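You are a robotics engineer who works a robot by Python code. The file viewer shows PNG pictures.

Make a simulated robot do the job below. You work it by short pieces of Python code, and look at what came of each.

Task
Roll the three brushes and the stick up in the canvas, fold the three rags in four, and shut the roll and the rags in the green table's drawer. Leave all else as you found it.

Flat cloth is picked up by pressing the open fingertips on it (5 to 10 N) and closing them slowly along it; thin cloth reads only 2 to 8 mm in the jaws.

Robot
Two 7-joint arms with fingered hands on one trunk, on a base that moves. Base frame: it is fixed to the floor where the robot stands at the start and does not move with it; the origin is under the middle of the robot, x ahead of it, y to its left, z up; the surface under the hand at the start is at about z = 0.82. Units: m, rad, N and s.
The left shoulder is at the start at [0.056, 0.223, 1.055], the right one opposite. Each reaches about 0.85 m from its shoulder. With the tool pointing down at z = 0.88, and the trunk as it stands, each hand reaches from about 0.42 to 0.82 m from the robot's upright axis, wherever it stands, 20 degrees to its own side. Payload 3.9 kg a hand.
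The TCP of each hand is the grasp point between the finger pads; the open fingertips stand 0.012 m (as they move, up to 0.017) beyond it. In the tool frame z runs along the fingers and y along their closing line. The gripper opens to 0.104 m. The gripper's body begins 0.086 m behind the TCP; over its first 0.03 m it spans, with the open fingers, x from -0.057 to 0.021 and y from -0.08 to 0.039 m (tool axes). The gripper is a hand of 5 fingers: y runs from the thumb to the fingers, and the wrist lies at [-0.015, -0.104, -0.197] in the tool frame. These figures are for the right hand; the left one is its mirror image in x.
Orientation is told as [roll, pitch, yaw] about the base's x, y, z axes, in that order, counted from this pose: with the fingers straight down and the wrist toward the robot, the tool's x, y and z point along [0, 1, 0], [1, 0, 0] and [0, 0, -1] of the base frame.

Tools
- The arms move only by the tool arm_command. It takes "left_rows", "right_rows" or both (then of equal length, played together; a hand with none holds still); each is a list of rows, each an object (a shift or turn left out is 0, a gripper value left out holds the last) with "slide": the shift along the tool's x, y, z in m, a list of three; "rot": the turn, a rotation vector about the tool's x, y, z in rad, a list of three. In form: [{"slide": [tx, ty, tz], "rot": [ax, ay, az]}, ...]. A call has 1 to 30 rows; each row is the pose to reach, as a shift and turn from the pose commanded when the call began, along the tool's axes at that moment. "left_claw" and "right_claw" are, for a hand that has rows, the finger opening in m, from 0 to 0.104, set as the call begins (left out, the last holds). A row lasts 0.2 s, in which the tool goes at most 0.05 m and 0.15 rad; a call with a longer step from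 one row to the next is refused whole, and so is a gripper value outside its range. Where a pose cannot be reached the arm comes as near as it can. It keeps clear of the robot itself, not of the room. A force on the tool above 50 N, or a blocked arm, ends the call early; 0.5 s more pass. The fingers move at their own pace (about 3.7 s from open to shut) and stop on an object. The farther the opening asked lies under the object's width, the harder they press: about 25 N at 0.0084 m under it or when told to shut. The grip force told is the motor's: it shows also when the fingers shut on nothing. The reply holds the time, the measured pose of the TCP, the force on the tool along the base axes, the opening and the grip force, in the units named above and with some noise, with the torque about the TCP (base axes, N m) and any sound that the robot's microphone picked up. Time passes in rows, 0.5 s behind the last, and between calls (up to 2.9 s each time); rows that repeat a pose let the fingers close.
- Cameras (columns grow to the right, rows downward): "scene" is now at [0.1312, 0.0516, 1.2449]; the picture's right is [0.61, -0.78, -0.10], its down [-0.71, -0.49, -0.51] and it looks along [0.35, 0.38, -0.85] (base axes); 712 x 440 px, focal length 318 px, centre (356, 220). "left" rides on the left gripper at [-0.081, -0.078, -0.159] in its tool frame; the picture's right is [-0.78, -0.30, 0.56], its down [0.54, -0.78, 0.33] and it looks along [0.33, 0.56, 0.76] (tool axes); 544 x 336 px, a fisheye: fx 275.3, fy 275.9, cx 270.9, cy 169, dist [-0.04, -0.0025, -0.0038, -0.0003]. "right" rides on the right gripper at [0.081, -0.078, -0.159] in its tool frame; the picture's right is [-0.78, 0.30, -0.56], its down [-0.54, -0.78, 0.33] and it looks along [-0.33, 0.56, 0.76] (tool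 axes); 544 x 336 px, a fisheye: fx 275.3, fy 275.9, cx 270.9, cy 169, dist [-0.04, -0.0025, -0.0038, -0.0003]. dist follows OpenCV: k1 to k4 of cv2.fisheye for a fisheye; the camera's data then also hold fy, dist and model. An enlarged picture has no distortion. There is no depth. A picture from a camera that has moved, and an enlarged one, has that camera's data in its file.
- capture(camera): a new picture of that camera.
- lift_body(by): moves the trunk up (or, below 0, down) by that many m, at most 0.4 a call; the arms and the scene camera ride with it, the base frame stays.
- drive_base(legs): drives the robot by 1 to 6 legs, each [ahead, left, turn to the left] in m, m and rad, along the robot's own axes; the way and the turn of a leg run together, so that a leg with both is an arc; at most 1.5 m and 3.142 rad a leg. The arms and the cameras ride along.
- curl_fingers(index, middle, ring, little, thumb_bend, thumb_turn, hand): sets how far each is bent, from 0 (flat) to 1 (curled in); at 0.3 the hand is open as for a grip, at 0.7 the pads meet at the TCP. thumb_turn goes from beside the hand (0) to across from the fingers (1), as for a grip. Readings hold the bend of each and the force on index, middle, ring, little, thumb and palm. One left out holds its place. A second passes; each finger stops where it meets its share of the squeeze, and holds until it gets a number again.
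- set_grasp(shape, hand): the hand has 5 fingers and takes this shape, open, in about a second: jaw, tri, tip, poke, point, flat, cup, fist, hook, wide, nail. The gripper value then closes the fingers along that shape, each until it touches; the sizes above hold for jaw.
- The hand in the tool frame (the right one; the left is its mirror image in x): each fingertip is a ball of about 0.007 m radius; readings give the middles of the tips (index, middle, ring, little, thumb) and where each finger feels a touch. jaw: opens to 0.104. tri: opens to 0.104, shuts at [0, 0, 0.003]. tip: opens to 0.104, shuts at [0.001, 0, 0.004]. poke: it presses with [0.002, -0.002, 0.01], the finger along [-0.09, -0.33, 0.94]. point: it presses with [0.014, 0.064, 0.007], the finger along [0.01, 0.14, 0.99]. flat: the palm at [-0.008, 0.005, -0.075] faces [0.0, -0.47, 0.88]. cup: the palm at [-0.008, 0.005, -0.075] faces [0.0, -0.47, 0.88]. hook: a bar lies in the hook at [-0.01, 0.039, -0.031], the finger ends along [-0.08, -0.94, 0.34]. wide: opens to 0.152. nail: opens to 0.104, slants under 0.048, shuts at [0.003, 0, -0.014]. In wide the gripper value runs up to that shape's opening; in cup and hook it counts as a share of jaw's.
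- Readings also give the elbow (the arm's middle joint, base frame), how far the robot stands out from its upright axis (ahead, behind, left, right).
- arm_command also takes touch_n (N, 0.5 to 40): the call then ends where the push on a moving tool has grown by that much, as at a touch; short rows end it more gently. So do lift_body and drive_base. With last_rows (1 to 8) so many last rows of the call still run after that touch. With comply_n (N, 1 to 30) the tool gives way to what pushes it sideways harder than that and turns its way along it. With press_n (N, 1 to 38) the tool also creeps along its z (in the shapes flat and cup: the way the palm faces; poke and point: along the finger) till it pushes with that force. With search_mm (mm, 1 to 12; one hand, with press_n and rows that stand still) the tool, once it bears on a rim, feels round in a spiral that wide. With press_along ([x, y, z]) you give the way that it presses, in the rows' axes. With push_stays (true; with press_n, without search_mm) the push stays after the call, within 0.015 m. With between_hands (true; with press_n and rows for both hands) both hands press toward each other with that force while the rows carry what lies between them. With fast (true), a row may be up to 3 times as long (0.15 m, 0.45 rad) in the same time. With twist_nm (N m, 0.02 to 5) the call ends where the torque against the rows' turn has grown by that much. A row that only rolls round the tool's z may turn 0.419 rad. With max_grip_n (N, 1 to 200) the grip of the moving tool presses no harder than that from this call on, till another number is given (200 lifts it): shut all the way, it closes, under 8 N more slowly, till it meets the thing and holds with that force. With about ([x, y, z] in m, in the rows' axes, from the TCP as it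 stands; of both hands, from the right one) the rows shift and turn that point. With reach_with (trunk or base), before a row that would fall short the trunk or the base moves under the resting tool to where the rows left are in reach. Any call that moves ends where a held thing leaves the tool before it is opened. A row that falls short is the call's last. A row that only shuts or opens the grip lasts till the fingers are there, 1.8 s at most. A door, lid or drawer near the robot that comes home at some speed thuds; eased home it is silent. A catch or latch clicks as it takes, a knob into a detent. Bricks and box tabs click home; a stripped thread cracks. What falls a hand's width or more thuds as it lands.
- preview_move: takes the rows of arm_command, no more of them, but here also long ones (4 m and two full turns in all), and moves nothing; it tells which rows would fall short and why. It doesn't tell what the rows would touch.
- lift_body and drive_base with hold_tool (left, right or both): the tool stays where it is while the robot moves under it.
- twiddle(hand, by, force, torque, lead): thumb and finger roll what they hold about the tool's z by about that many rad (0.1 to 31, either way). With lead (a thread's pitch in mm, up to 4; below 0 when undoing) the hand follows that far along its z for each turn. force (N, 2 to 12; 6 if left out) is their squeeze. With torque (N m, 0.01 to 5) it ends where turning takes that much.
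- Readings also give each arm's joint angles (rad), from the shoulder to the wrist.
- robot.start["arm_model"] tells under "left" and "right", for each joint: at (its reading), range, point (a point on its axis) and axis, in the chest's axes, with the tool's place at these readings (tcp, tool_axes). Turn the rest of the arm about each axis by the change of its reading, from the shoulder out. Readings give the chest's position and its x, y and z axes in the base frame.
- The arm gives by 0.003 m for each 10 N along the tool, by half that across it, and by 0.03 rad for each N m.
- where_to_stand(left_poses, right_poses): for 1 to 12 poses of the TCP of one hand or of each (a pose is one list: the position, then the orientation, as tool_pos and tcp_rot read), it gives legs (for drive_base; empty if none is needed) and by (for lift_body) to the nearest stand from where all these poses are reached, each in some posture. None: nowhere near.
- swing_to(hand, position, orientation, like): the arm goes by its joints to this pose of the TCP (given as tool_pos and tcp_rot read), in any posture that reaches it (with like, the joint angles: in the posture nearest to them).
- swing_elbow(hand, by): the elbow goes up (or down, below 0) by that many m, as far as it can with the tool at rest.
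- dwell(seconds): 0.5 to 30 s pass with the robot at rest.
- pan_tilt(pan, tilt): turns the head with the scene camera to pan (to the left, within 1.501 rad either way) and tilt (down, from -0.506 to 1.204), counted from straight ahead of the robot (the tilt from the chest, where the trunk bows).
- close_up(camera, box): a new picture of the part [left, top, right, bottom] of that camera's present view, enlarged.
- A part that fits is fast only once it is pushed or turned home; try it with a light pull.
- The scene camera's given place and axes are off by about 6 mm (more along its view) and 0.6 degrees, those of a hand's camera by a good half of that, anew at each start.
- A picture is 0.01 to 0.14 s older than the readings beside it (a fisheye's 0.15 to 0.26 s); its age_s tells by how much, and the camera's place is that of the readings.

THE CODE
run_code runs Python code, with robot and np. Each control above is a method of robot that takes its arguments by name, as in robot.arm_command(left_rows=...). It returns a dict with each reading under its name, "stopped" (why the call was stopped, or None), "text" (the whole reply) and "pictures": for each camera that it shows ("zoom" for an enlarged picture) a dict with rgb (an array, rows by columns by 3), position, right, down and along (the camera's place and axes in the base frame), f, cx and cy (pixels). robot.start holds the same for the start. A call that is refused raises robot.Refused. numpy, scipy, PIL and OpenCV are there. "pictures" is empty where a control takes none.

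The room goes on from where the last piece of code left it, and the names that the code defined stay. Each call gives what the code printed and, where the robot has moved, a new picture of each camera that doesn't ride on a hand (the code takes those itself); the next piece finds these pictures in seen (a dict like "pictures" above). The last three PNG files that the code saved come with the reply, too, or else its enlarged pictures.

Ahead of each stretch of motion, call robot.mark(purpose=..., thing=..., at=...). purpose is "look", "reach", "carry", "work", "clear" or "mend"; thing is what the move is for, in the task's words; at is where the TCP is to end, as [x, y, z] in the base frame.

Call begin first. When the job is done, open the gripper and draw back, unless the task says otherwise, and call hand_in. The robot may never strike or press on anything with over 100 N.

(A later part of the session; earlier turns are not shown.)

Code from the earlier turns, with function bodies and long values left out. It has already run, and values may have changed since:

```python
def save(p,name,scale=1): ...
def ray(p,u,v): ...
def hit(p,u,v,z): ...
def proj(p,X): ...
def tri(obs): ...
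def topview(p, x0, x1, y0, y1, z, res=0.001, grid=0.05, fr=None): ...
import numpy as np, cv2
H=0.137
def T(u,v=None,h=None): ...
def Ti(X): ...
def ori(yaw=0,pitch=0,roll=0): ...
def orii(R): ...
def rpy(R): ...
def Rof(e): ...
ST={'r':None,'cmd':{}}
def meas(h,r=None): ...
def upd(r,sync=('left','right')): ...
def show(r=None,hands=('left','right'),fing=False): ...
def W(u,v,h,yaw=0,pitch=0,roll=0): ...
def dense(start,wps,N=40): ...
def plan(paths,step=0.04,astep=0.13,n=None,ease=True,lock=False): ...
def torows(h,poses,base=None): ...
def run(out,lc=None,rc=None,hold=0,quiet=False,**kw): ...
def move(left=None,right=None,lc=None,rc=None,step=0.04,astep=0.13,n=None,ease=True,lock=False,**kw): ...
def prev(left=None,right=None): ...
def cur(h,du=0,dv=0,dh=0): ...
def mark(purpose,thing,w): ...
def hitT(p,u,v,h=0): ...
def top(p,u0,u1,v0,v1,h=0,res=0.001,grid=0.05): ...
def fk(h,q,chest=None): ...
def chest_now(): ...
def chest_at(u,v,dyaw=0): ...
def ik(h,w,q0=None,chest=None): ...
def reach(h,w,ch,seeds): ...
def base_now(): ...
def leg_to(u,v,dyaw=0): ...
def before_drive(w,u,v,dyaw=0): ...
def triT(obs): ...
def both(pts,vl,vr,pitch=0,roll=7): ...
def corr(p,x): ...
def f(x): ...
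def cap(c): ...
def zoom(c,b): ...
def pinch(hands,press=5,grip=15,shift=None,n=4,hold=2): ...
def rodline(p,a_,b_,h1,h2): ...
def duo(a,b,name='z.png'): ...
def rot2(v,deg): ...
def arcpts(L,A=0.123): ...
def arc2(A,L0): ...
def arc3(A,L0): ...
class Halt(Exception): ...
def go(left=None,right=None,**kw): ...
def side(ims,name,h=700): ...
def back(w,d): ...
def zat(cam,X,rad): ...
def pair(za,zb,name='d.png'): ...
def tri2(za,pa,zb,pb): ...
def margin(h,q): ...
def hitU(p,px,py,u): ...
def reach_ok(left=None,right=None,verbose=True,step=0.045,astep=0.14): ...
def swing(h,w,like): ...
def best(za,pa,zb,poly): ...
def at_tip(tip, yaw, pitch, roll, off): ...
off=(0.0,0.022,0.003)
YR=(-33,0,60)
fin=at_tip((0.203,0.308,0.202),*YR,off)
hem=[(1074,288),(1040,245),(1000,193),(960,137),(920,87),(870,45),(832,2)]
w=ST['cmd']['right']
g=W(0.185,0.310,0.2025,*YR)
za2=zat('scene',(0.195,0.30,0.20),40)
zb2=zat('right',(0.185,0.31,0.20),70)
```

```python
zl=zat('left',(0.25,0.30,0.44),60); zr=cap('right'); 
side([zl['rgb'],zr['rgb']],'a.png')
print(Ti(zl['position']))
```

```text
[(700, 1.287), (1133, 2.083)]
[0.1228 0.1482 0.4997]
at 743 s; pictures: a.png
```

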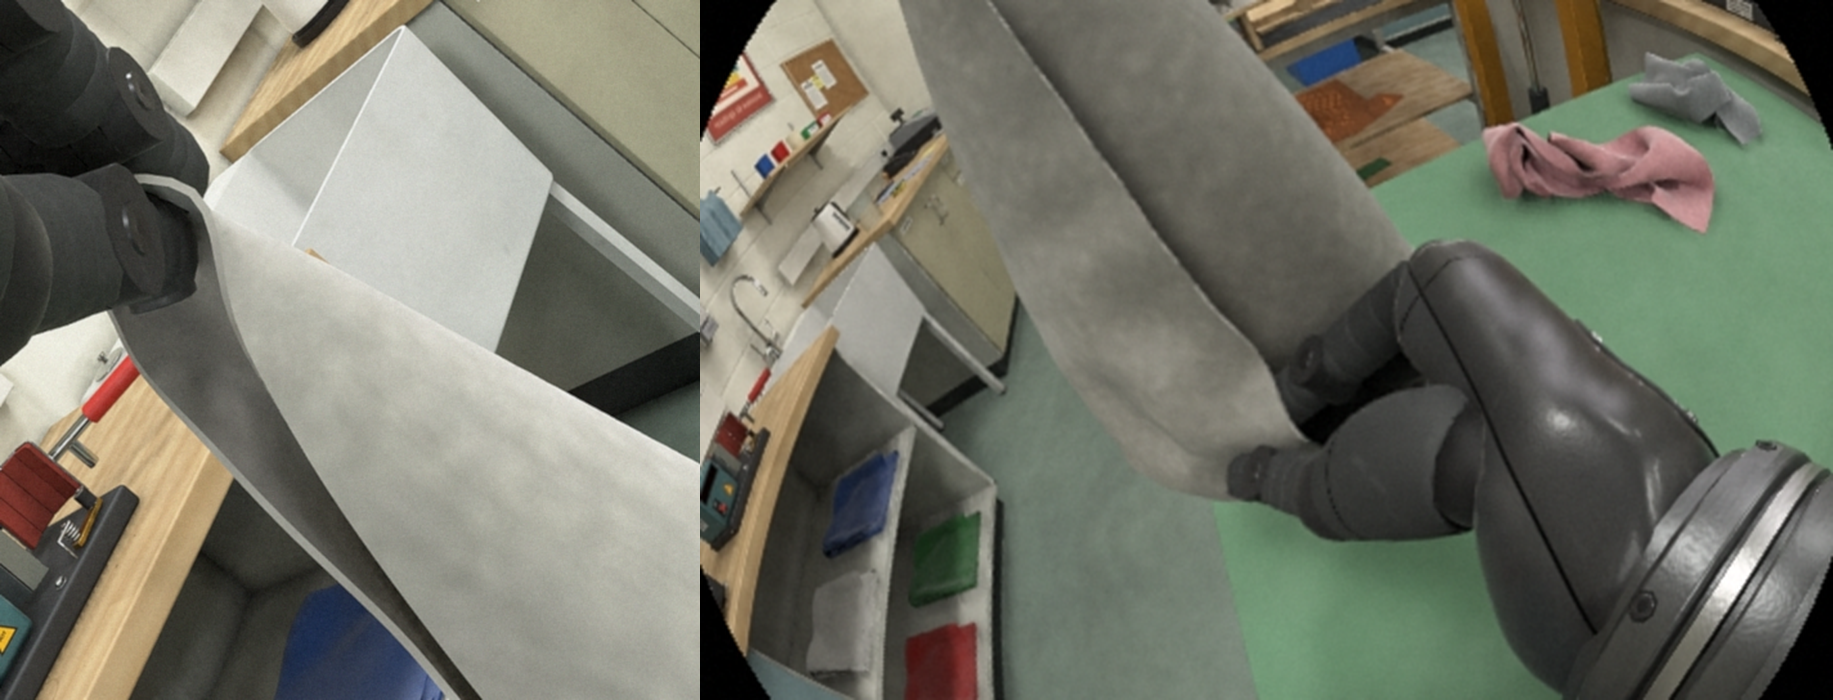

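```python
print(ST['r']['stands out'], ST['r']['trunk travel left (down, up)'])
am=robot.start['arm_model']['left']; 
print({k:(v if k!='joints' else None) for k,v in am.items()} if isinstance(am,dict) else am)
Rt=np.array([[np.cos(H),-np.sin(H),0],[np.sin(H),np.cos(H),0],[0,0,1]])
def axes(w): return Rt.T@w[1]
print(axes(W(0,0,0,0,0,0)))
print(ik('left',W(0.05,0.42,0.325,0,10,-40),q0=np.array([1.9,0.75,-2.1,2.15,0.8,-1.15,1.7])))
print(margin('left',np.array([1.9,0.75,-2.1,2.15,0.8,-1.15,1.7])))
```

```text
[0.6, 0.39, 0.37, 0.29] [-0.248, 0.143]
{'at': [-0.23457, 1.15663, 0.8882, 2.12145, 1.29626, -1.51774, 0.21415], 'range': [[-1.15192, 2.96706], [-0.40143, 2.56563], [-2.56563, 2.56563], [0.03491, 2.51327], [-2.86234, 2.86234], [-2.00713, 2.00713], [-3.00197, 3.00197]], 'point': [[0.0388, 0.1514, 0.0008], [0.0387, 0.2209, 0.0009], [0.0295, 0.3109, -0.0374], [0.0237, 0.5273, -0.1158], [0.0991, 0.5254, -0.052], [0.2455, 0.4814, 0.0855], [0.2853, 0.4815, 0.0476]], 'axis': [[0.0003, -1.0, -0.002], [0.9729, 0.0008, -0.2314], [0.0934, -0.9162, 0.3897], [0.6213, -0.2522, -0.7419], [-0.7119, 0.2139, -0.6689], [-0.1467, -0.9768, -0.1563], [-0.7236, -0.0018, 0.6902]], 'slides': [False, False, False, False, False, False, False], 'tcp': [0.3806, 0.4669, -0.0922], 'tool_axes': [[-0.0001, 1.0, 0.0025], [0.9867, -0.0003, 0.1625], [0.1625, 0.0025, -0.9867]]}
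[[ 0.  1.  0.]
 [ 1. -0.  0.]
 [ 0.  0. -1.]]
(array([ 2.2588,  1.4536, -1.6401,  1.9907,  2.0219, -1.2537,  0.9254]), 4.8349981295696265e-05)
0.36327
at 743 s; pictures: none, as the robot has not moved
```

```python
from scipy.spatial.transform import Rotation as Rot
def twist(w):
    A=axes(w); x,y,z=A.T
    t0=(z+x)/2**.5; s0=(z-x)/2**.5; e=np.array([0,-1.,0])
    b=np.degrees(np.arccos(np.clip(t0@e,-1,1))); ax=np.cross(t0,e); ax/=np.linalg.norm(ax)
    s=Rot.from_rotvec(ax*np.radians(b)).apply(s0)
    th=np.degrees(np.arctan2(s[0],-s[2])); th=th+360 if th<-90 else th
    return round(b),round(th)
keys=[(0.05,0.42,0.325),(0.172,0.42,0.233),(0.313,0.42,0.101),(0.17,0.42,0.11),(0.07,0.42,0.025)]
seeds=[np.array([1.9,0.75,-2.1,2.15,0.8,-1.15,1.7]),np.array([2.26,1.45,-1.64,1.99,2.02,-1.25,0.93]),np.array([1.72,0.28,-0.93,1.69,0.03,-1.94,0.68]),np.array([2.48,0.61,-2.0,1.33,2.39,-0.84,0.68]),np.array([1.7,0.3,-0.9,1.9,-1.0,-0.8,2.4]),np.array([1.7,0.3,-1.2,1.9,2.4,0.8,-1.5])]
for yaw in (40,60,80):
  for pitch in (0,25,45):
    for roll in (-30,-50,-70):
        out=[]
        for s in seeds:
            q=s.copy(); ms=[]; ok=True; q1=None
            for k in keys:
                q,e=ik('left',W(*k,yaw,pitch,roll),q0=q)
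                if q1 is None: q1=q.copy()
                if e>2e-3: ok=False;break
                ms.append(margin('left',q))
            if ok: out.append((round(min(ms),2),np.round(q1,2).tolist()))
        out.sort(reverse=True)
        print((yaw,pitch,roll),twist(W(0,0,0,yaw,pitch,roll)),out[:2])
```

```text
(40, 0, -30) (101, 129) [(0.11, [2.78, 1.3, -2.05, 2.35, 1.48, -1.47, 1.89]), (0.11, [2.44, 1.32, -1.67, 2.35, 1.45, -1.57, 1.88])]
(40, 0, -50) (86, 143) [(0.03, [2.59, 1.58, -1.88, 2.48, 1.3, -1.27, 1.99]), (0.03, [2.35, 1.58, -1.64, 2.48, 1.3, -1.27, 1.99])]
(40, 0, -70) (71, 154) []
(40, 25, -30) (86, 116) [(0.32, [2.39, 1.3, -1.67, 2.07, 1.81, -1.58, 1.79]), (0.32, [2.39, 1.3, -1.68, 2.07, 1.81, -1.58, 1.79])]
(40, 25, -50) (70, 125) [(0.26, [2.62, 1.52, -1.92, 2.25, 1.71, -1.31, 1.98]), (0.26, [2.36, 1.53, -1.65, 2.25, 1.7, -1.33, 1.98])]
(40, 25, -70) (55, 133) [(0.03, [2.5, 1.74, -1.86, 2.44, 1.48, -1.07, 2.22]), (0.03, [2.31, 1.73, -1.69, 2.44, 1.48, -1.03, 2.22])]
(40, 45, -30) (76, 107) [(0.4, [2.35, 1.28, -1.73, 1.85, 2.08, -1.61, 1.73]), (0.39, [2.3, 1.28, -1.68, 1.85, 2.07, -1.62, 1.74])]
(40, 45, -50) (59, 113) [(0.44, [2.32, 1.49, -1.68, 2.07, 1.98, -1.37, 1.98]), (0.44, [2.3, 1.49, -1.65, 2.07, 1.98, -1.37, 1.98])]
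(40, 45, -70) (43, 119) [(0.06, [2.24, 1.68, -1.62, 2.29, 1.79, -1.11, 2.27]), (0.05, [2.31, 1.68, -1.69, 2.29, 1.78, -1.12, 2.27])]
(60, 0, -30) (97, 106) [(0.1, [2.49, 1.14, -1.74, 2.37, 1.43, -1.8, 2.32]), (0.1, [2.45, 1.14, -1.69, 2.37, 1.42, -1.82, 2.32])]
(60, 0, -50) (88, 124) []
(60, 0, -70) (78, 140) []
(60, 25, -30) (77, 100) [(0.22, [2.45, 1.25, -1.7, 2.16, 1.73, -1.67, 2.23]), (0.22, [2.44, 1.25, -1.69, 2.16, 1.73, -1.68, 2.23])]
(60, 25, -50) (66, 112) [(0.1, [1.63, 1.39, -0.81, 2.39, 1.48, -1.64, 2.48]), (0.03, [2.7, 1.43, -1.96, 2.39, 1.53, -1.46, 2.49])]
(60, 25, -70) (57, 123) []
(60, 45, -30) (62, 97) [(0.41, [2.39, 1.32, -1.71, 2.0, 1.97, -1.6, 2.16]), (0.41, [2.37, 1.32, -1.69, 2.0, 1.96, -1.6, 2.16])]
(60, 45, -50) (49, 105) [(0.26, [1.6, 1.47, -0.84, 2.24, 1.74, -1.49, 2.49]), (0.24, [2.34, 1.49, -1.61, 2.24, 1.77, -1.42, 2.47])]
(60, 45, -70) (40, 112) [(0.03, [2.57, 1.62, -1.87, 2.48, 1.47, -1.28, 2.86]), (0.03, [2.34, 1.61, -1.65, 2.48, 1.47, -1.27, 2.86])]
(80, 0, -30) (93, 85) [(0.03, [2.94, 0.78, -2.31, 2.3, 1.64, -1.64, 2.73]), (0.03, [2.54, 0.93, -1.85, 2.3, 1.53, -1.96, 2.73])]
(80, 0, -50) (89, 105) []
(80, 0, -70) (86, 124) []
(80, 25, -30) (69, 87) [(0.03, [2.94, 1.06, -2.27, 2.2, 1.81, -1.55, 2.62]), (0.03, [2.51, 1.15, -1.76, 2.2, 1.71, -1.78, 2.66])]
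(80, 25, -50) (65, 100) [(0.03, [2.19, 1.24, -1.4, 2.44, 1.43, -1.82, 2.97]), (0.03, [2.12, 1.23, -1.32, 2.44, 1.43, -1.84, 2.97])]
(80, 25, -70) (63, 112) []
(80, 45, -30) (51, 88) [(0.23, [2.44, 1.31, -1.71, 2.12, 1.87, -1.63, 2.61]), (0.23, [2.43, 1.31, -1.7, 2.12, 1.87, -1.63, 2.61])]
(80, 45, -50) (45, 96) [(0.03, [2.89, 1.37, -2.17, 2.36, 1.66, -1.45, 2.97]), (0.03, [2.6, 1.4, -1.85, 2.36, 1.64, -1.51, 2.97])]
(80, 45, -70) (45, 104) []
at 743 s; pictures: none, as the robot has not moved
```

```python
LP=[W(0.20,0.335,0.455,22,-15,2),W(0.13,0.39,0.41,48,20,-20),W(0.05,0.424,0.335,70,45,-30)]
RP=[W(0.15,0.22,0.24,-20,0,45),W(0.10,0.165,0.30,-8,5,20),W(0.05,0.156,0.335,0,10,0)]
print(reach_ok(left=LP,right=RP))
print(axes(LP[-1]).round(2), twist(LP[-1]))
out=plan({'left':LP,'right':RP},step=0.035,astep=0.12,lock=True)
print(type(out), {k:len(v) for k,v in out.items()})
print([round(float(np.linalg.norm(a[0]-b[0])),3) for a,b in zip(out['left'],out['right'])])
```

```text
True
[[-0.93  0.24  0.26]
 [-0.04  0.66 -0.75]
 [-0.35 -0.71 -0.61]] (56, 92)
<class 'dict'> {'left': 19, 'right': 19}
[0.269, 0.263, 0.257, 0.253, 0.25, 0.248, 0.247, 0.246, 0.247, 0.248, 0.249, 0.251, 0.252, 0.254, 0.255, 0.258, 0.261, 0.266, 0.268]
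at 743 s; pictures: scene
```

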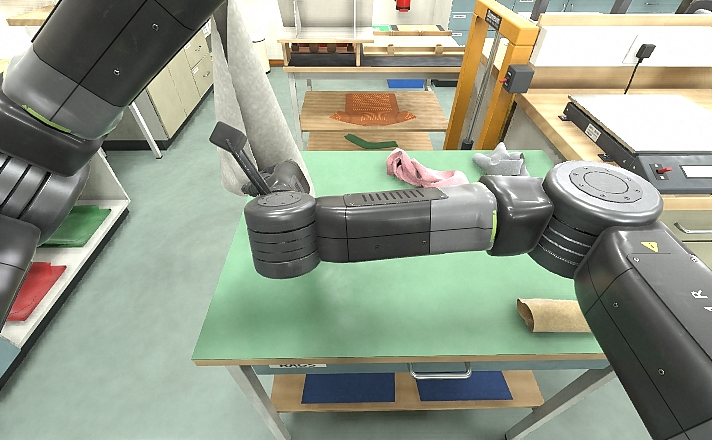

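```python
mark('work','white rag',LP[-1])
go(left=LP,right=RP,step=0.035,astep=0.12,lock=True,hold=3)
p=cap('scene'); pr_=cap('right'); pl_=cap('left')
save(p,'a.png',1.5); side([pl_['rgb'],pr_['rgb']],'b.png',h=500)
```

```text
left uvh [0.0499 0.4243 0.3345] ypr [ 70.1  45.  -29.7] F [-0.6  0.7  0.4] w 0.0 gf 15.2 ff [0.0, 0.0, 0.0, 0.1, 0.0, 0.0] q [ 2.22  1.3  -1.46  2.03  1.9  -1.69  2.4 ]
right uvh [0.0483 0.1571 0.3344] ypr [-0.2  9.7 -0.2] F [-0.3  0.  -0.5] w 0.0 gf 14.6 ff [0.0, 0.1, 0.0, 0.0, 0.0, 0.0] q [ 2.19  0.31 -1.41  1.76 -1.47  1.73 -1.68]
  > left joints allow a turn about the tool's z of: [2.443, -0.873]
  > right joints allow a turn about the tool's z of: [1.571, -1.222]
[(810, 1.488), (810, 1.488)]
at 750 s; pictures: scene, a.png, b.png
```

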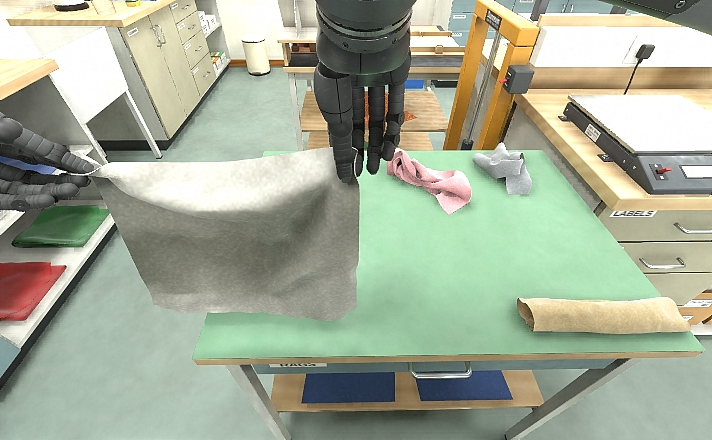

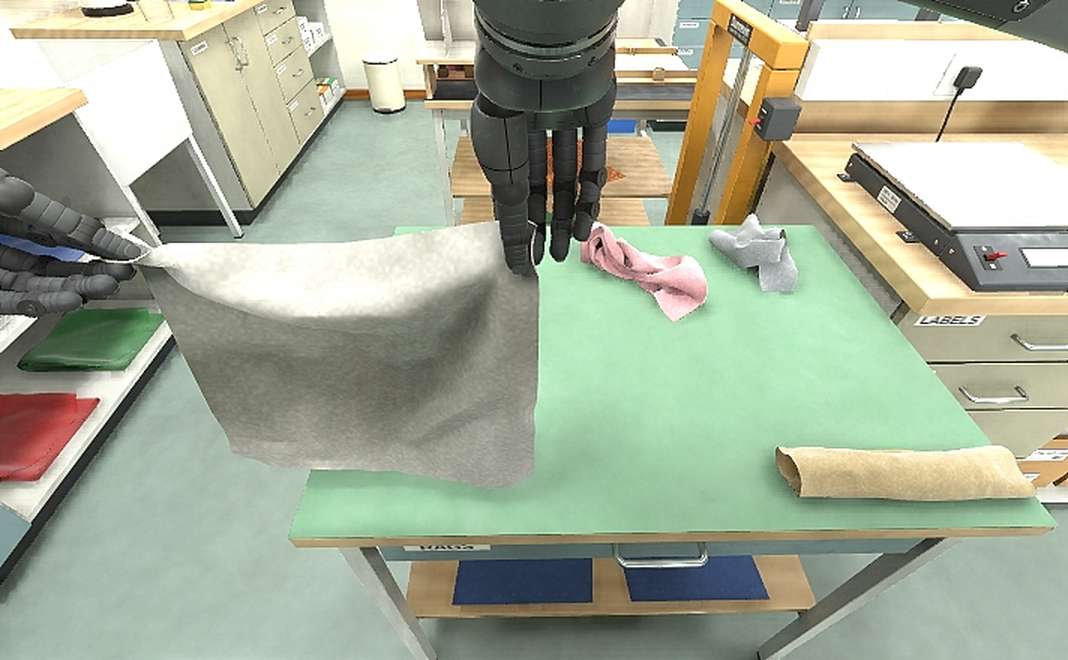

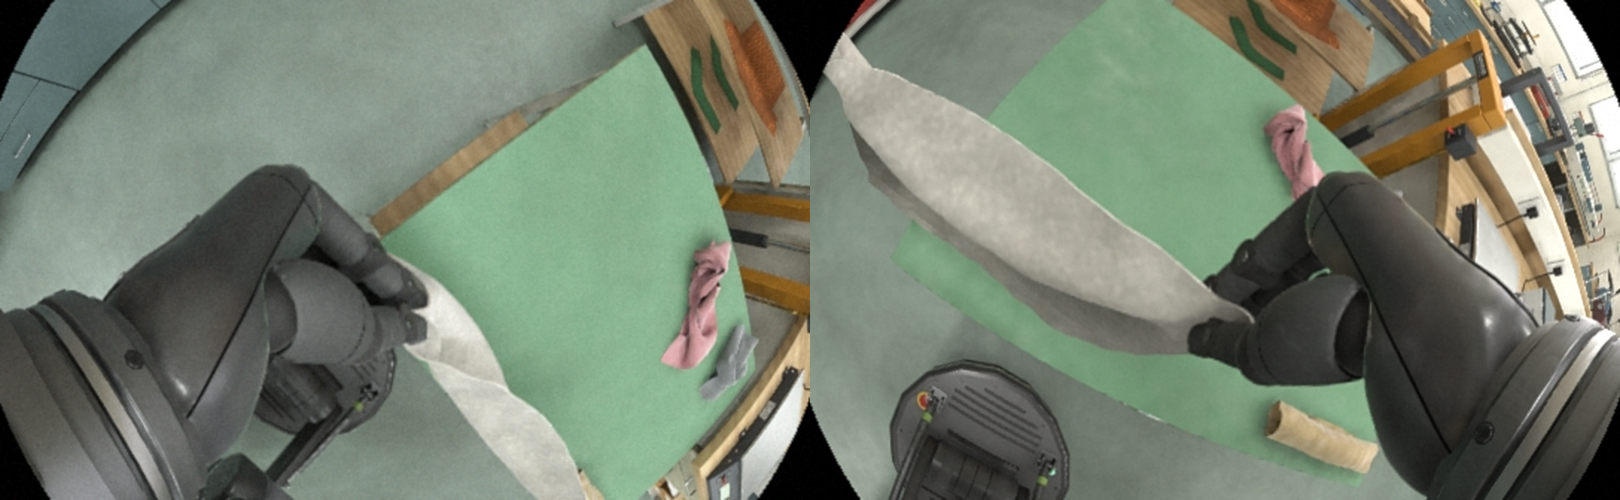

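```python
za=zoom('scene',[80,130,380,330]); zb=zoom('right',[10,10,300,260]); pair(za,zb)
for nm,px in [('BL',(233/1.5,452/1.5)),('BR',(534/1.5,474/1.5)),('Bmid',(400/1.5,470/1.5))]:
    print(nm,[np.round(hitU(p,*px,u),3) for u in (0.03,0.05,0.07)])
```

```text
offset 712
BL [array([0.03 , 0.429, 0.115]), array([0.05 , 0.451, 0.083]), array([0.07 , 0.473, 0.051])]
BR [array([0.03 , 0.142, 0.071]), array([0.05 , 0.141, 0.035]), array([ 0.07,  0.14, -0.  ])]
Bmid [array([0.03 , 0.277, 0.08 ]), array([0.05 , 0.287, 0.046]), array([0.07 , 0.297, 0.011])]
at 750 s; pictures: d.png
```

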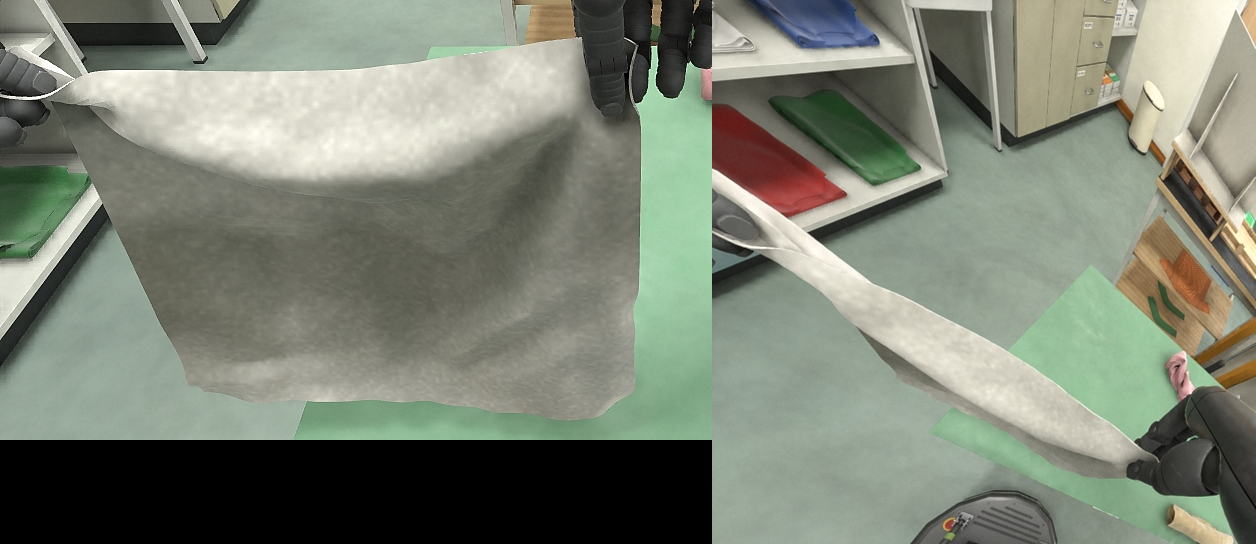

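```python
for pb in [(897,377),(912,385),(880,355)]:
    print(pb,tri2(za,(189,385),zb,pb))
edge=[(860,330),(880,355),(897,377),(912,385),(940,402),(975,415),(1000,432),(1040,450),(1090,473),(1125,478)]
for pa in [(189,385),(250,401),(400,402),(520,412),(590,418),(150,305),(110,220)]:
    print(pa,best(za,pa,zb,edge))
```

```text
(897, 377) (array([0.0484, 0.4609, 0.0751]), [0.0044, 0.0044])
(912, 385) (array([0.0452, 0.4468, 0.0814]), [0.0041, 0.0041])
(880, 355) (array([0.0703, 0.4984, 0.0439]), [0.0178, 0.0178])
(189, 385) ((array([0.047 , 0.4542, 0.0775]), [0.0, 0.0]), array([904.7586, 381.1379]))
(250, 401) ((array([0.0462, 0.4186, 0.0569]), [0.0002, 0.0002]), array([935.1724, 399.069 ]))
(400, 402) ((array([0.0481, 0.313 , 0.0509]), [0.0001, 0.0001]), array([999.1379, 431.4138]))
(520, 412) ((array([0.0565, 0.2291, 0.0204]), [0.0003, 0.0003]), array([1041.7241,  450.7931]))
(590, 418) ((array([0.0611, 0.1747, 0.0026]), [0.0004, 0.0004]), array([1064.1379,  461.1034]))
(150, 305) ((array([0.0492, 0.442 , 0.1659]), [0.0001, 0.0001]), array([881.7586, 357.2759]))
(110, 220) ((array([0.0499, 0.4268, 0.2398]), [0.0026, 0.0026]), array([860., 330.]))
at 750 s; pictures: none, as the robot has not moved
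```

```python
z1=zoom('scene',[50,130,160,220]); z2=zat('left',(0.05,0.40,0.33),50); z3=zat('right',(0.05,0.41,0.33),30)
side([z1['rgb'],z2['rgb'],z3['rgb']],'a.png',h=520)
```

```text
[(841, 1.182), (520, 0.956), (520, 0.956)]
at 750 s; pictures: a.png
```

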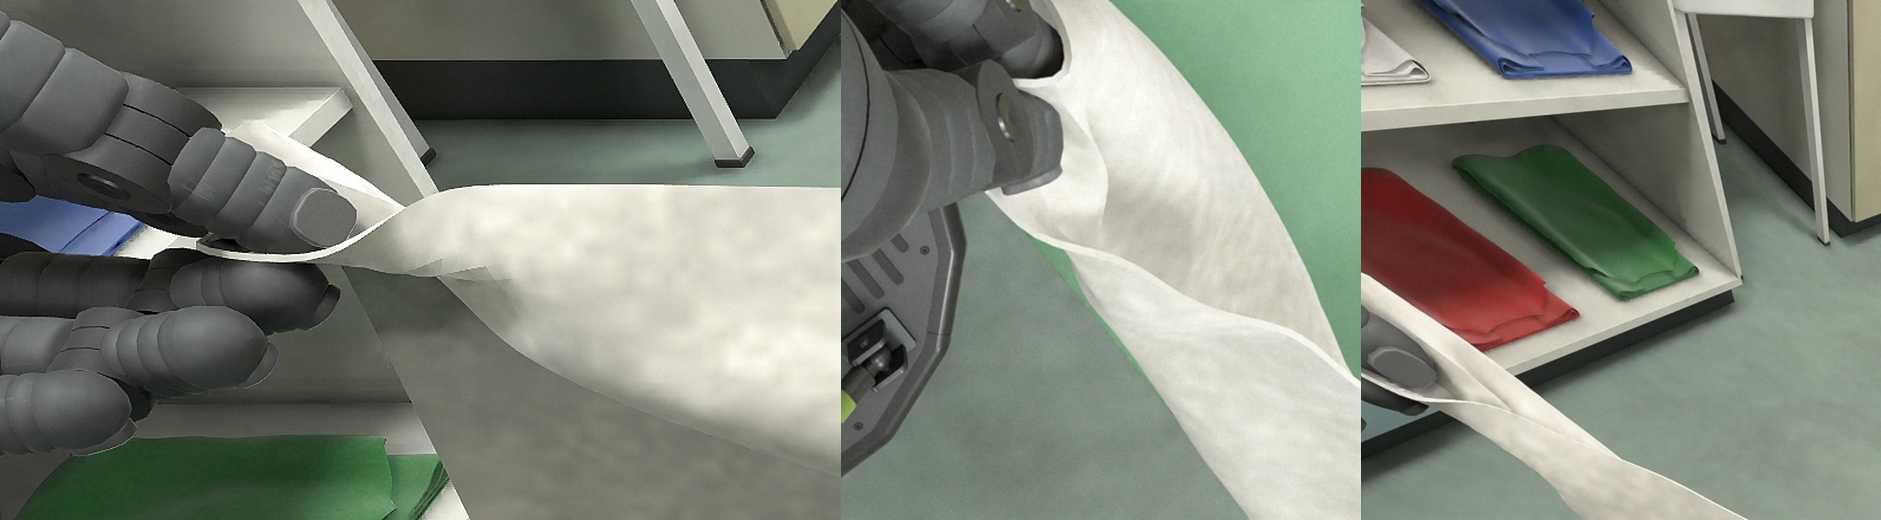

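```python
LO=(70,45,-30)
go(left=[W(0.032,0.412,0.290,*LO)],right=[W(0.032,0.142,0.322,0,10,0)],step=0.015,lock=True,hold=3)
za=zoom('scene',[80,130,380,350]); zb=zoom('right',[10,10,300,260]); pair(za,zb)
```

```text
left uvh [0.0321 0.4121 0.2903] ypr [ 70.5  45.  -29.8] F [-0.5  0.8  0.5] w 0.0 gf 15.6 ff [0.0, 0.1, 0.1, 0.1, 0.0, 0.1] q [ 2.15  1.38 -1.48  2.19  1.86 -1.6   2.46]
right uvh [0.0323 0.142  0.3222] ypr [-0.2 10.1 -0.2] F [ 0.1 -0.  -1. ] w 0.0 gf 15.5 ff [0.1, 0.1, 0.0, 0.0, 0.1, 0.0] q [ 2.18  0.36 -1.4   1.86 -1.46  1.73 -1.64]
  > left joints allow a turn about the tool's z of: [2.618, -0.873]
  > right joints allow a turn about the tool's z of: [1.745, -1.222]
offset 712
at 752 s; pictures: scene, d.png
```

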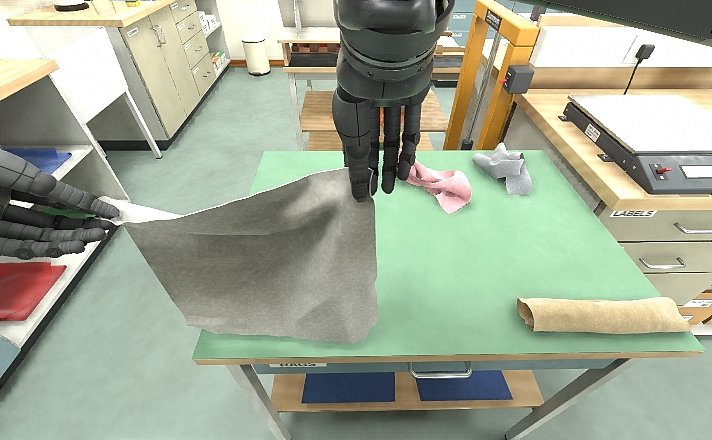

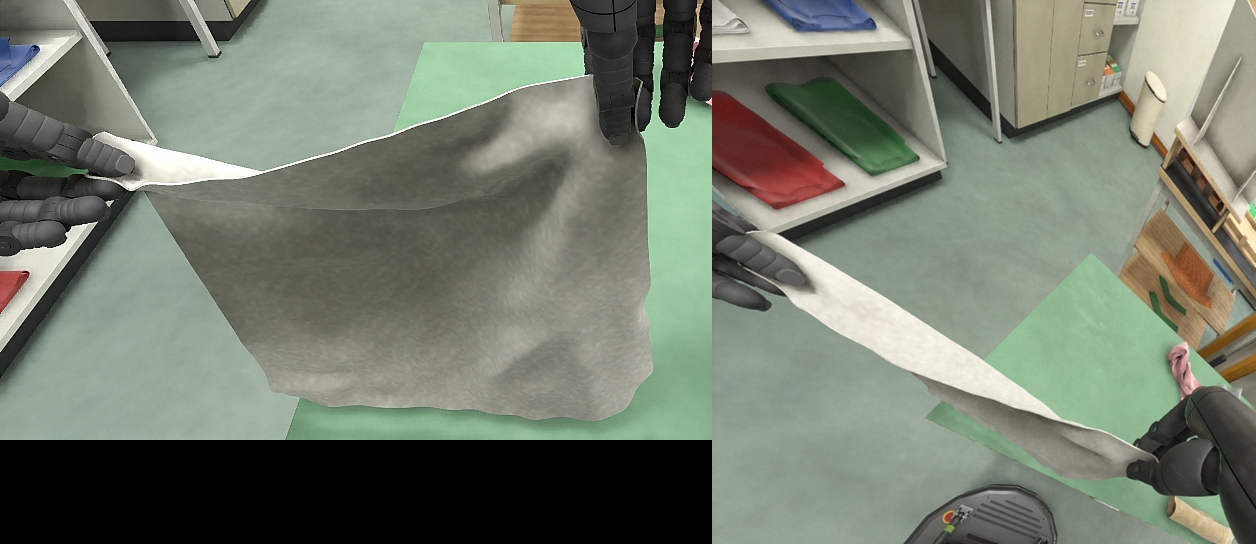

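```python
edge=[(913,375),(930,390),(960,405),(1000,435),(1035,458),(1065,477),(1100,479),(1128,478)]
for pa in [(273,391),(330,406),(450,408),(540,419),(600,419)]:
    print(pa,best(za,pa,zb,edge))
for nm,px in [('BL',(273,391)),('BR',(653,370)),('BR2',(628,408))]:
    print(nm,[np.round(hitU(za,*px,u),3) for u in (0.02,0.035,0.05,0.065)])
```

```text
(273, 391) ((array([0.0392, 0.4157, 0.0275]), [0.0002, 0.0002]), array([936.2069, 393.1034]))
(330, 406) ((array([ 0.0426,  0.3797, -0.0056]), [0.0003, 0.0003]), array([964.1379, 408.1034]))
(450, 408) ((array([0.0226, 0.2688, 0.0289]), [0.0002, 0.0002]), array([1012.069,  442.931]))
(540, 419) ((array([0.0148, 0.1959, 0.025 ]), [0.0002, 0.0002]), array([1044.3103,  463.8966]))
(600, 419) ((array([0.0098, 0.1484, 0.0343]), [0.0004, 0.0004]), array([1063.9655,  476.3448]))
BL [array([0.02 , 0.397, 0.064]), array([0.035, 0.412, 0.035]), array([0.05 , 0.427, 0.007]), array([ 0.065,  0.442, -0.021])]
BR [array([0.02 , 0.109, 0.091]), array([0.035, 0.106, 0.065]), array([0.05 , 0.104, 0.038]), array([0.065, 0.101, 0.012])]
BR2 [array([0.02 , 0.125, 0.032]), array([0.035, 0.124, 0.002]), array([ 0.05 ,  0.122, -0.028]), array([ 0.065,  0.12 , -0.059])]
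at 752 s; pictures: none, as the robot has not moved
```

```python
Lp=[(0.058,0.422,0.267),(0.094,0.422,0.243),(0.157,0.418,0.205),(0.226,0.413,0.148),(0.268,0.409,0.10)]
Rp=[(0.062,0.152,0.298),(0.10,0.152,0.276),(0.172,0.148,0.233),(0.25,0.142,0.168),(0.296,0.138,0.112)]
mark('work','white rag',W(*Lp[-1],*LO))
go(left=[W(*x,*LO) for x in Lp],right=[W(*x,0,10,0) for x in Rp],step=0.022,lock=True,hold=1)
p=cap('scene'); top(p,-0.03,0.35,0.05,0.5,0,0.0005).save('a.png') if hasattr(top(p,0,0.1,0,0.1),'save') else None
za=zoom('scene',[150,170,420,380]); save(za,'b.png',1.5)
```

```text
left uvh [0.269  0.4072 0.1007] ypr [ 69.3  44.9 -30.5] F [-0.3  0.7  0.6] w 0.0 gf 14.8 ff [0.0, 0.0, 0.0, 0.1, 0.0, 0.0] q [ 1.71  0.91 -1.73  1.45  1.6  -1.04  2.11]
right uvh [0.2959 0.1393 0.1121] ypr [ 0.3 10.   0.2] F [-0.1 -0.4 -0.8] w 0.0 gf 15.0 ff [0.0, 0.1, 0.0, 0.0, 0.0, 0.0] q [ 1.72  0.12 -1.66  0.98 -1.83  1.23 -2.23]
  > left joints allow a turn about the tool's z of: [1.222, -1.222]
  > right joints allow a turn about the tool's z of: [0.873, -0.524]
at 757 s; pictures: scene, b.png
```

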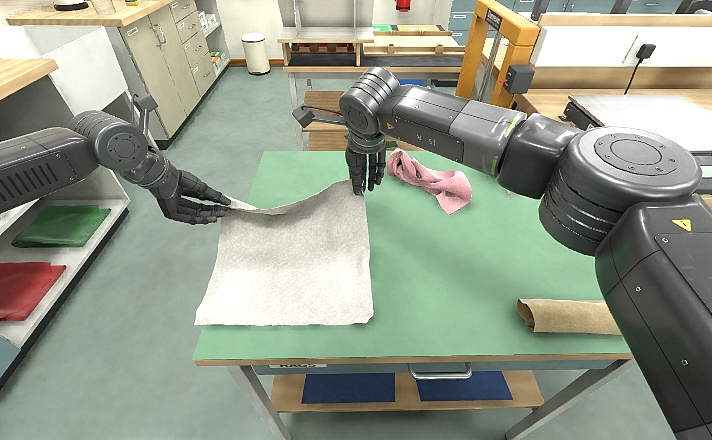

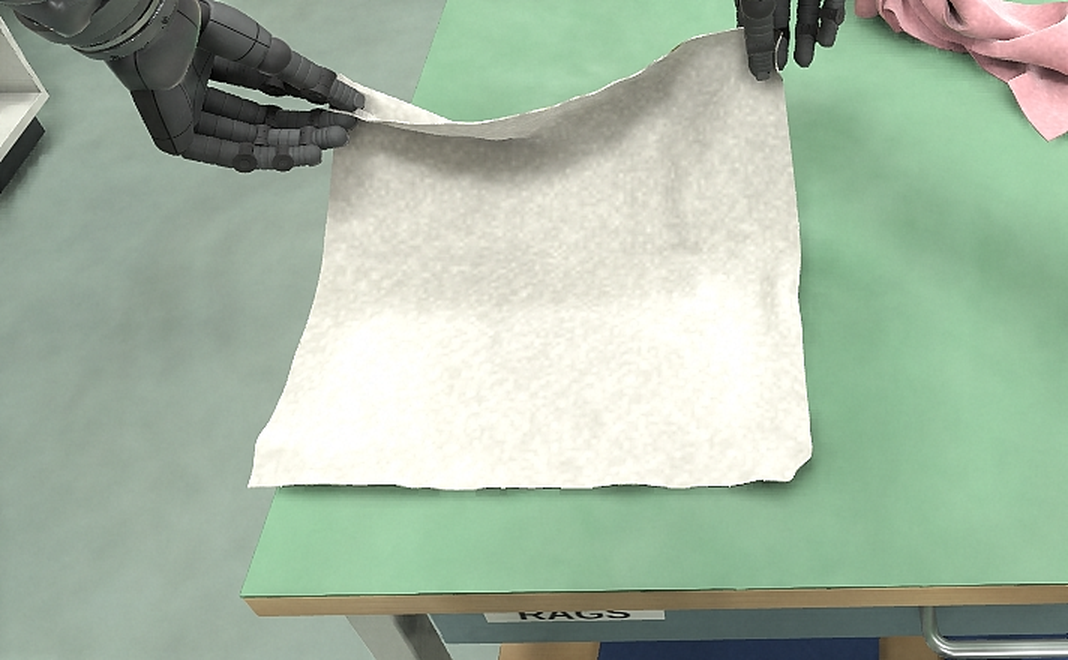

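```python
for nm,px in [('BL',(249,487)),('Bmid',(530,489)),('BR',(793,481)),('BR2',(812,455)),('R',(800,300)),('L',(300,355)),('tblNL',(242,596)),('tbl left',(274,490))]:
    print(nm,np.round(hitT(za,px[0]/1.5,px[1]/1.5,0.002),4))
z1=zoom('scene',[195,170,275,240]); z2=zoom('scene',[325,155,405,225]); side([z1['rgb'],z2['rgb']],'a.png',h=500)
```

```text
BL [0.0551 0.4201 0.002 ]
Bmid [0.0528 0.266  0.002 ]
BR [0.0565 0.1207 0.002 ]
BR2 [0.0724 0.1092 0.002 ]
R [0.1832 0.1109 0.002 ]
L [0.1419 0.4193 0.002 ]
tblNL [-0.0043  0.4029  0.002 ]
tbl left [0.0533 0.4058 0.002 ]
[(809, 1.136), (809, 1.136)]
at 758 s; pictures: a.png
```

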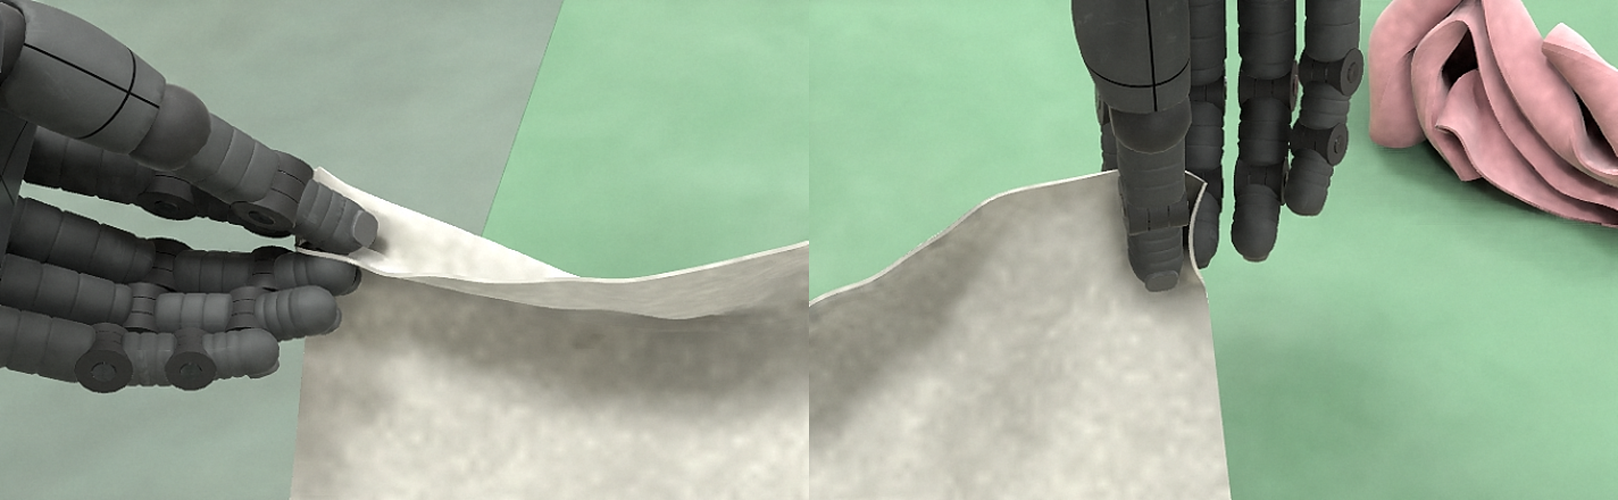

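```python
Lp=[W(0.226,0.408,0.125,*LO),W(0.158,0.406,0.105,*LO),W(0.103,0.405,0.064,*LO),W(0.069,0.404,0.038,*LO)]
Rp=[W(0.248,0.132,0.135,0,5,0),W(0.175,0.127,0.11,0,-5,0),W(0.118,0.124,0.06,0,-15,0),W(0.082,0.123,0.026,0,-22,0)]
mark('work','white rag',Lp[-1])
go(left=Lp,right=Rp,step=0.02,lock=True,hold=1)
za=zoom('scene',[130,200,420,390]); save(za,'b.png',1.5)
zl=cap('left'); zr=cap('right'); side([zl['rgb'],zr['rgb']],'a.png',h=500)
```

```text
left uvh [0.0685 0.4031 0.0387] ypr [ 70.2  45.1 -29.8] F [-0.3  0.7  0.1] w 0.0 gf 15.1 ff [0.1, 0.1, 0.0, 0.0, 0.0, 0.0] q [ 1.62  1.37 -1.84  2.22  1.2  -0.96  2.53]
right uvh [0.0823 0.124  0.0254] ypr [ -0.2 -21.9  -0. ] F [ 0.1 -0.8 -0.5] w 0.0 gf 15.1 ff [0.0, 0.0, 0.0, 0.1, 0.0, 0.1] q [ 1.62  0.31 -2.08  2.21 -2.84  1.68 -1.03]
  > left joints allow a turn about the tool's z of: [1.047, -1.92]
  > right joints allow a turn about the tool's z of: [5.411, -0.349]
[(810, 1.488), (810, 1.488)]
at 761 s; pictures: scene, b.png, a.png
```

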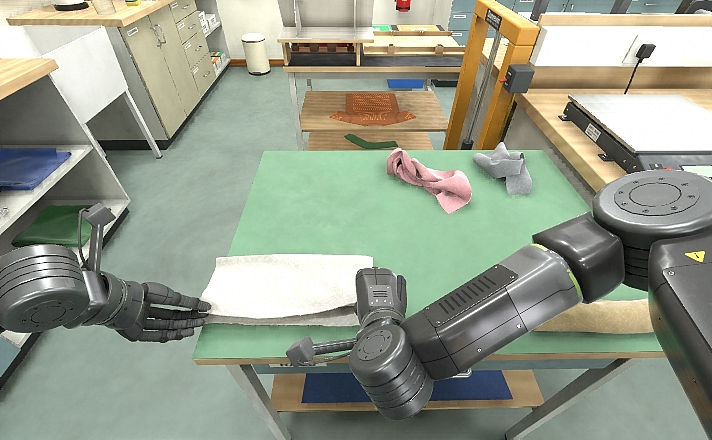

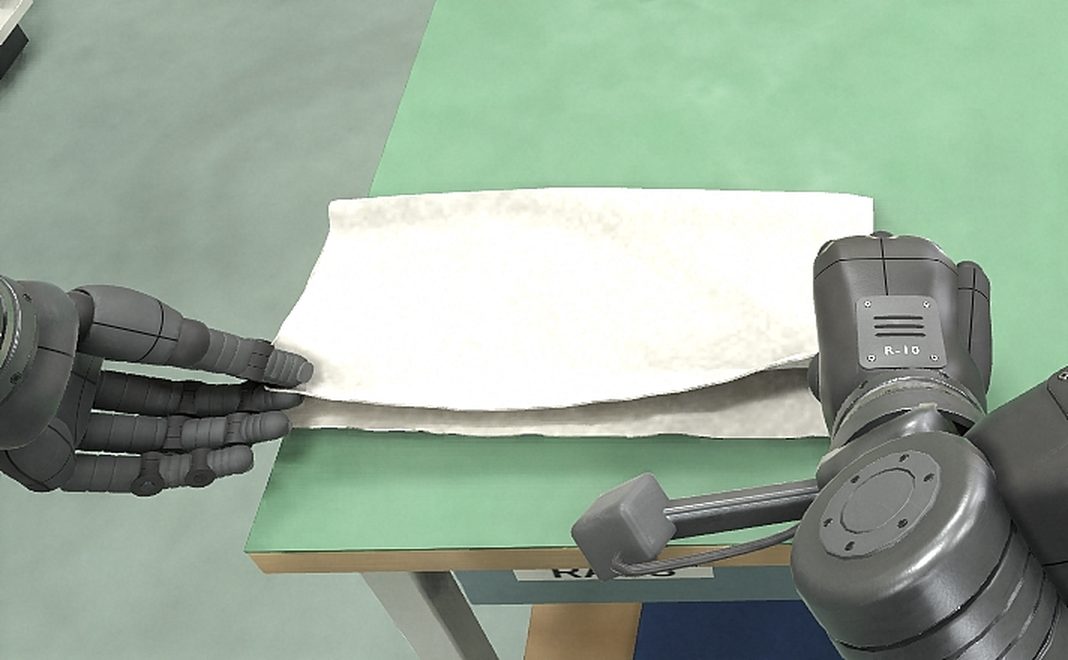

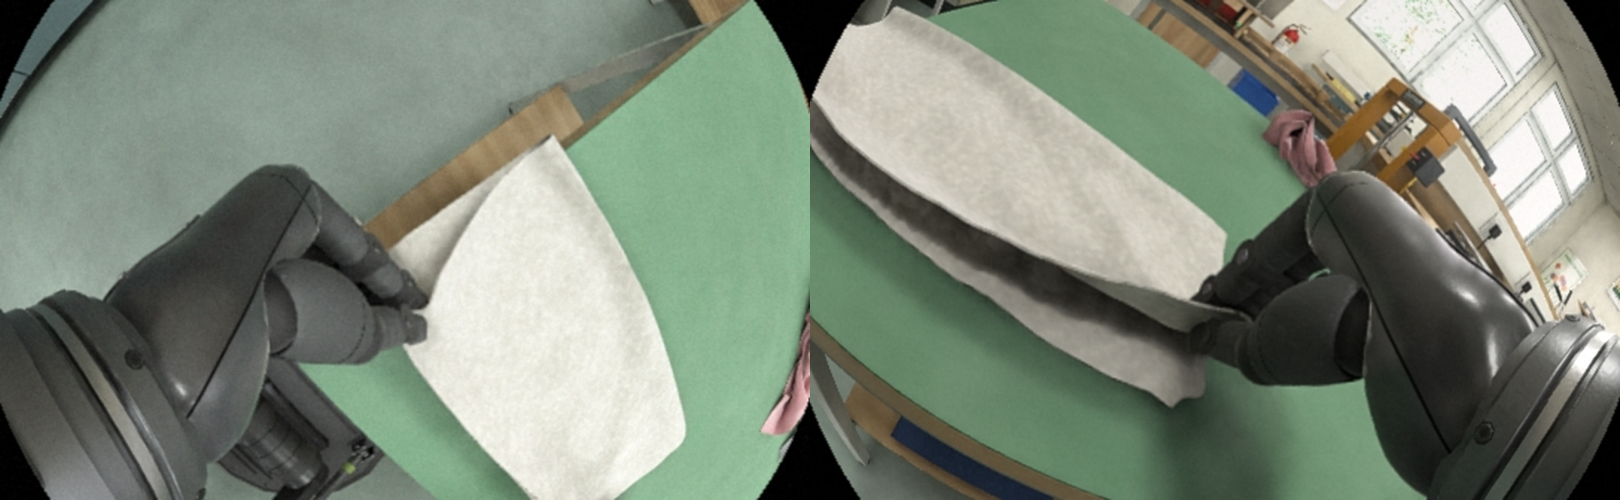

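```python
for nm,px in [('foldL',(330,205)),('foldM',(590,188)),('foldR',(873,200))]:
    print(nm,np.round(hitT(za,px[0]/1.5,px[1]/1.5,0.008),4))
mark('clear','white rag',cur('left',0,0.03,0))
go(left=[W(0.067,0.408,0.040,*LO)],right=[W(0.079,0.123,0.027,0,-24,0)],lc=0.024,rc=0.026,n=2,hold=4)
z1=zat('left',(0.07,0.40,0.03),80); z2=zat('right',(0.08,0.125,0.02),80); side([z1['rgb'],z2['rgb']],'a.png',h=600)
```

```text
foldL [0.1941 0.4225 0.008 ]
foldM [0.2067 0.2727 0.008 ]
foldR [0.197  0.1043 0.008 ]
left uvh [0.0666 0.4081 0.0401] ypr [ 70.4  45.2 -29.8] F [0.3 0.3 0.5] w 0.026 gf 0.1 ff [0.1, 0.1, 0.0, 0.1, 0.0, 0.0] q [ 1.62  1.39 -1.84  2.22  1.21 -0.96  2.51]
right uvh [0.0787 0.1229 0.0273] ypr [  0.1 -24.2  -0.1] F [-0.4 -0.6 -0.2] w 0.026 gf 0.1 ff [0.0, 0.0, 0.0, 0.1, 0.0, 0.1] q [ 1.65  0.27 -2.14  2.22 -2.86  1.71 -0.96]
  > left joints allow a turn about the tool's z of: [1.047, -1.92]
  > right joints allow a turn about the tool's z of: [5.411, -0.175]
[(600, 1.103), (600, 1.103)]
at 762 s; pictures: scene, a.png
```

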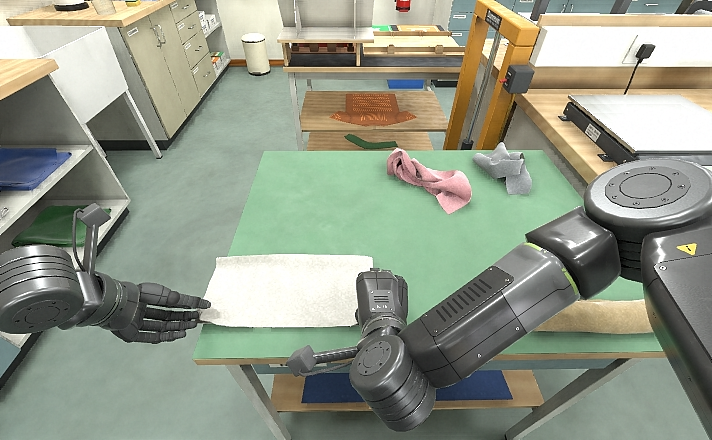

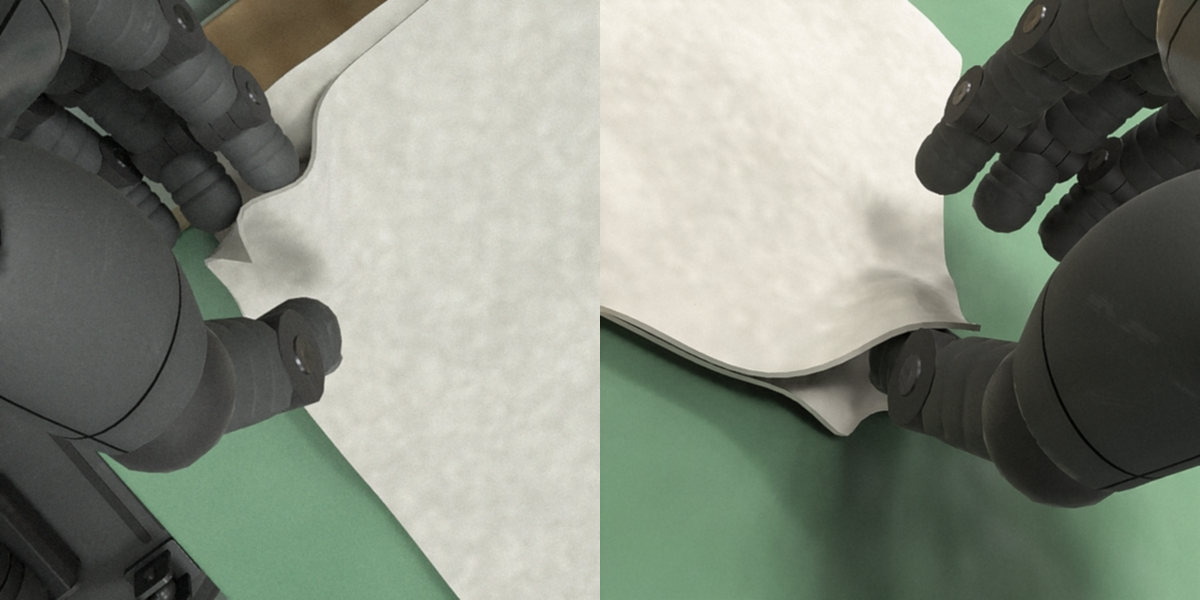

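```python
def flip(u,roll,v0=0.420,v1=0.128):
    vm=(v0+v1)/2
    return [W(u,v0,0.006,-90,-50,roll),W(u,v0-0.015,0.05,-90,-42,roll),W(u,v0-0.07,0.10,-90,-25,roll),W(u,vm,0.122,-90,0,roll),W(u,v1+0.07,0.10,-90,25,roll),W(u,v1+0.02,0.06,-90,40,roll),W(u,v1,0.032,-90,45,roll)]
q0=np.array(ST['r']['left_joint angles'])
for roll in (15,25,35,45):
    q=q0.copy(); ms=[]
    for w in [W(0.07,0.47,0.06,50,30,-20),W(0.09,0.49,0.07,0,0,0),W(0.11,0.49,0.05,-50,-25,15)]+flip(0.128,roll):
        q,e=ik('left',w,q0=q); ms.append((round(margin('left',q),2),round(e,3)))
        if len(ms)==4: qc=q.copy()
    print(roll,ms,qc.round(2),q.round(2))
    print(reach_ok(left=[W(0.068,0.46,0.05,*LO),W(0.09,0.49,0.07,0,0,0),W(0.12,0.48,0.03,-65,-35,roll*0.7),W(0.128,0.45,0.006,-90,-50,roll)]))
```

```text
15 [(0.43, 0.0), (0.33, 0.0), (0.33, 0.001), (0.03, 0.0), (0.14, 0.0), (0.58, 0.0), (0.63, 0.0), (0.6, 0.0), (0.47, 0.0), (0.41, 0.0)] [ 0.67  1.   -0.88  1.19  2.83 -1.28 -2.09] [ 1.54  0.01 -1.65  1.36  1.26 -1.55 -0.36]
True
25 [(0.43, 0.0), (0.33, 0.0), (0.33, 0.001), (0.03, 0.0), (0.13, 0.0), (0.65, 0.0), (0.5, 0.0), (0.53, 0.0), (0.39, 0.0), (0.38, 0.0)] [ 0.46  1.02 -0.67  1.33  2.83 -1.12 -2.19] [ 1.43  0.05 -1.54  1.51  1.   -1.63 -0.4 ]
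True
35 [(0.43, 0.0), (0.33, 0.0), (0.33, 0.001), (0.03, 0.0), (0.1, 0.0), (0.54, 0.0), (0.38, 0.0), (0.47, 0.0), (0.33, 0.0), (0.32, 0.0)] [ 0.25  0.99 -0.46  1.45  2.83 -0.98 -2.32] [ 1.29  0.09 -1.45  1.65  0.75 -1.69 -0.5 ]
True
45 [(0.43, 0.0), (0.33, 0.0), (0.33, 0.001), (0.03, 0.0), (0.08, 0.0), (0.45, 0.0), (0.28, 0.0), (0.4, 0.0), (0.31, 0.0), (0.3, 0.0)] [ 0.08  0.92 -0.29  1.54  2.83 -0.87 -2.46] [ 1.16  0.12 -1.38  1.77  0.51 -1.71 -0.64]
True
at 762 s; pictures: scene
```

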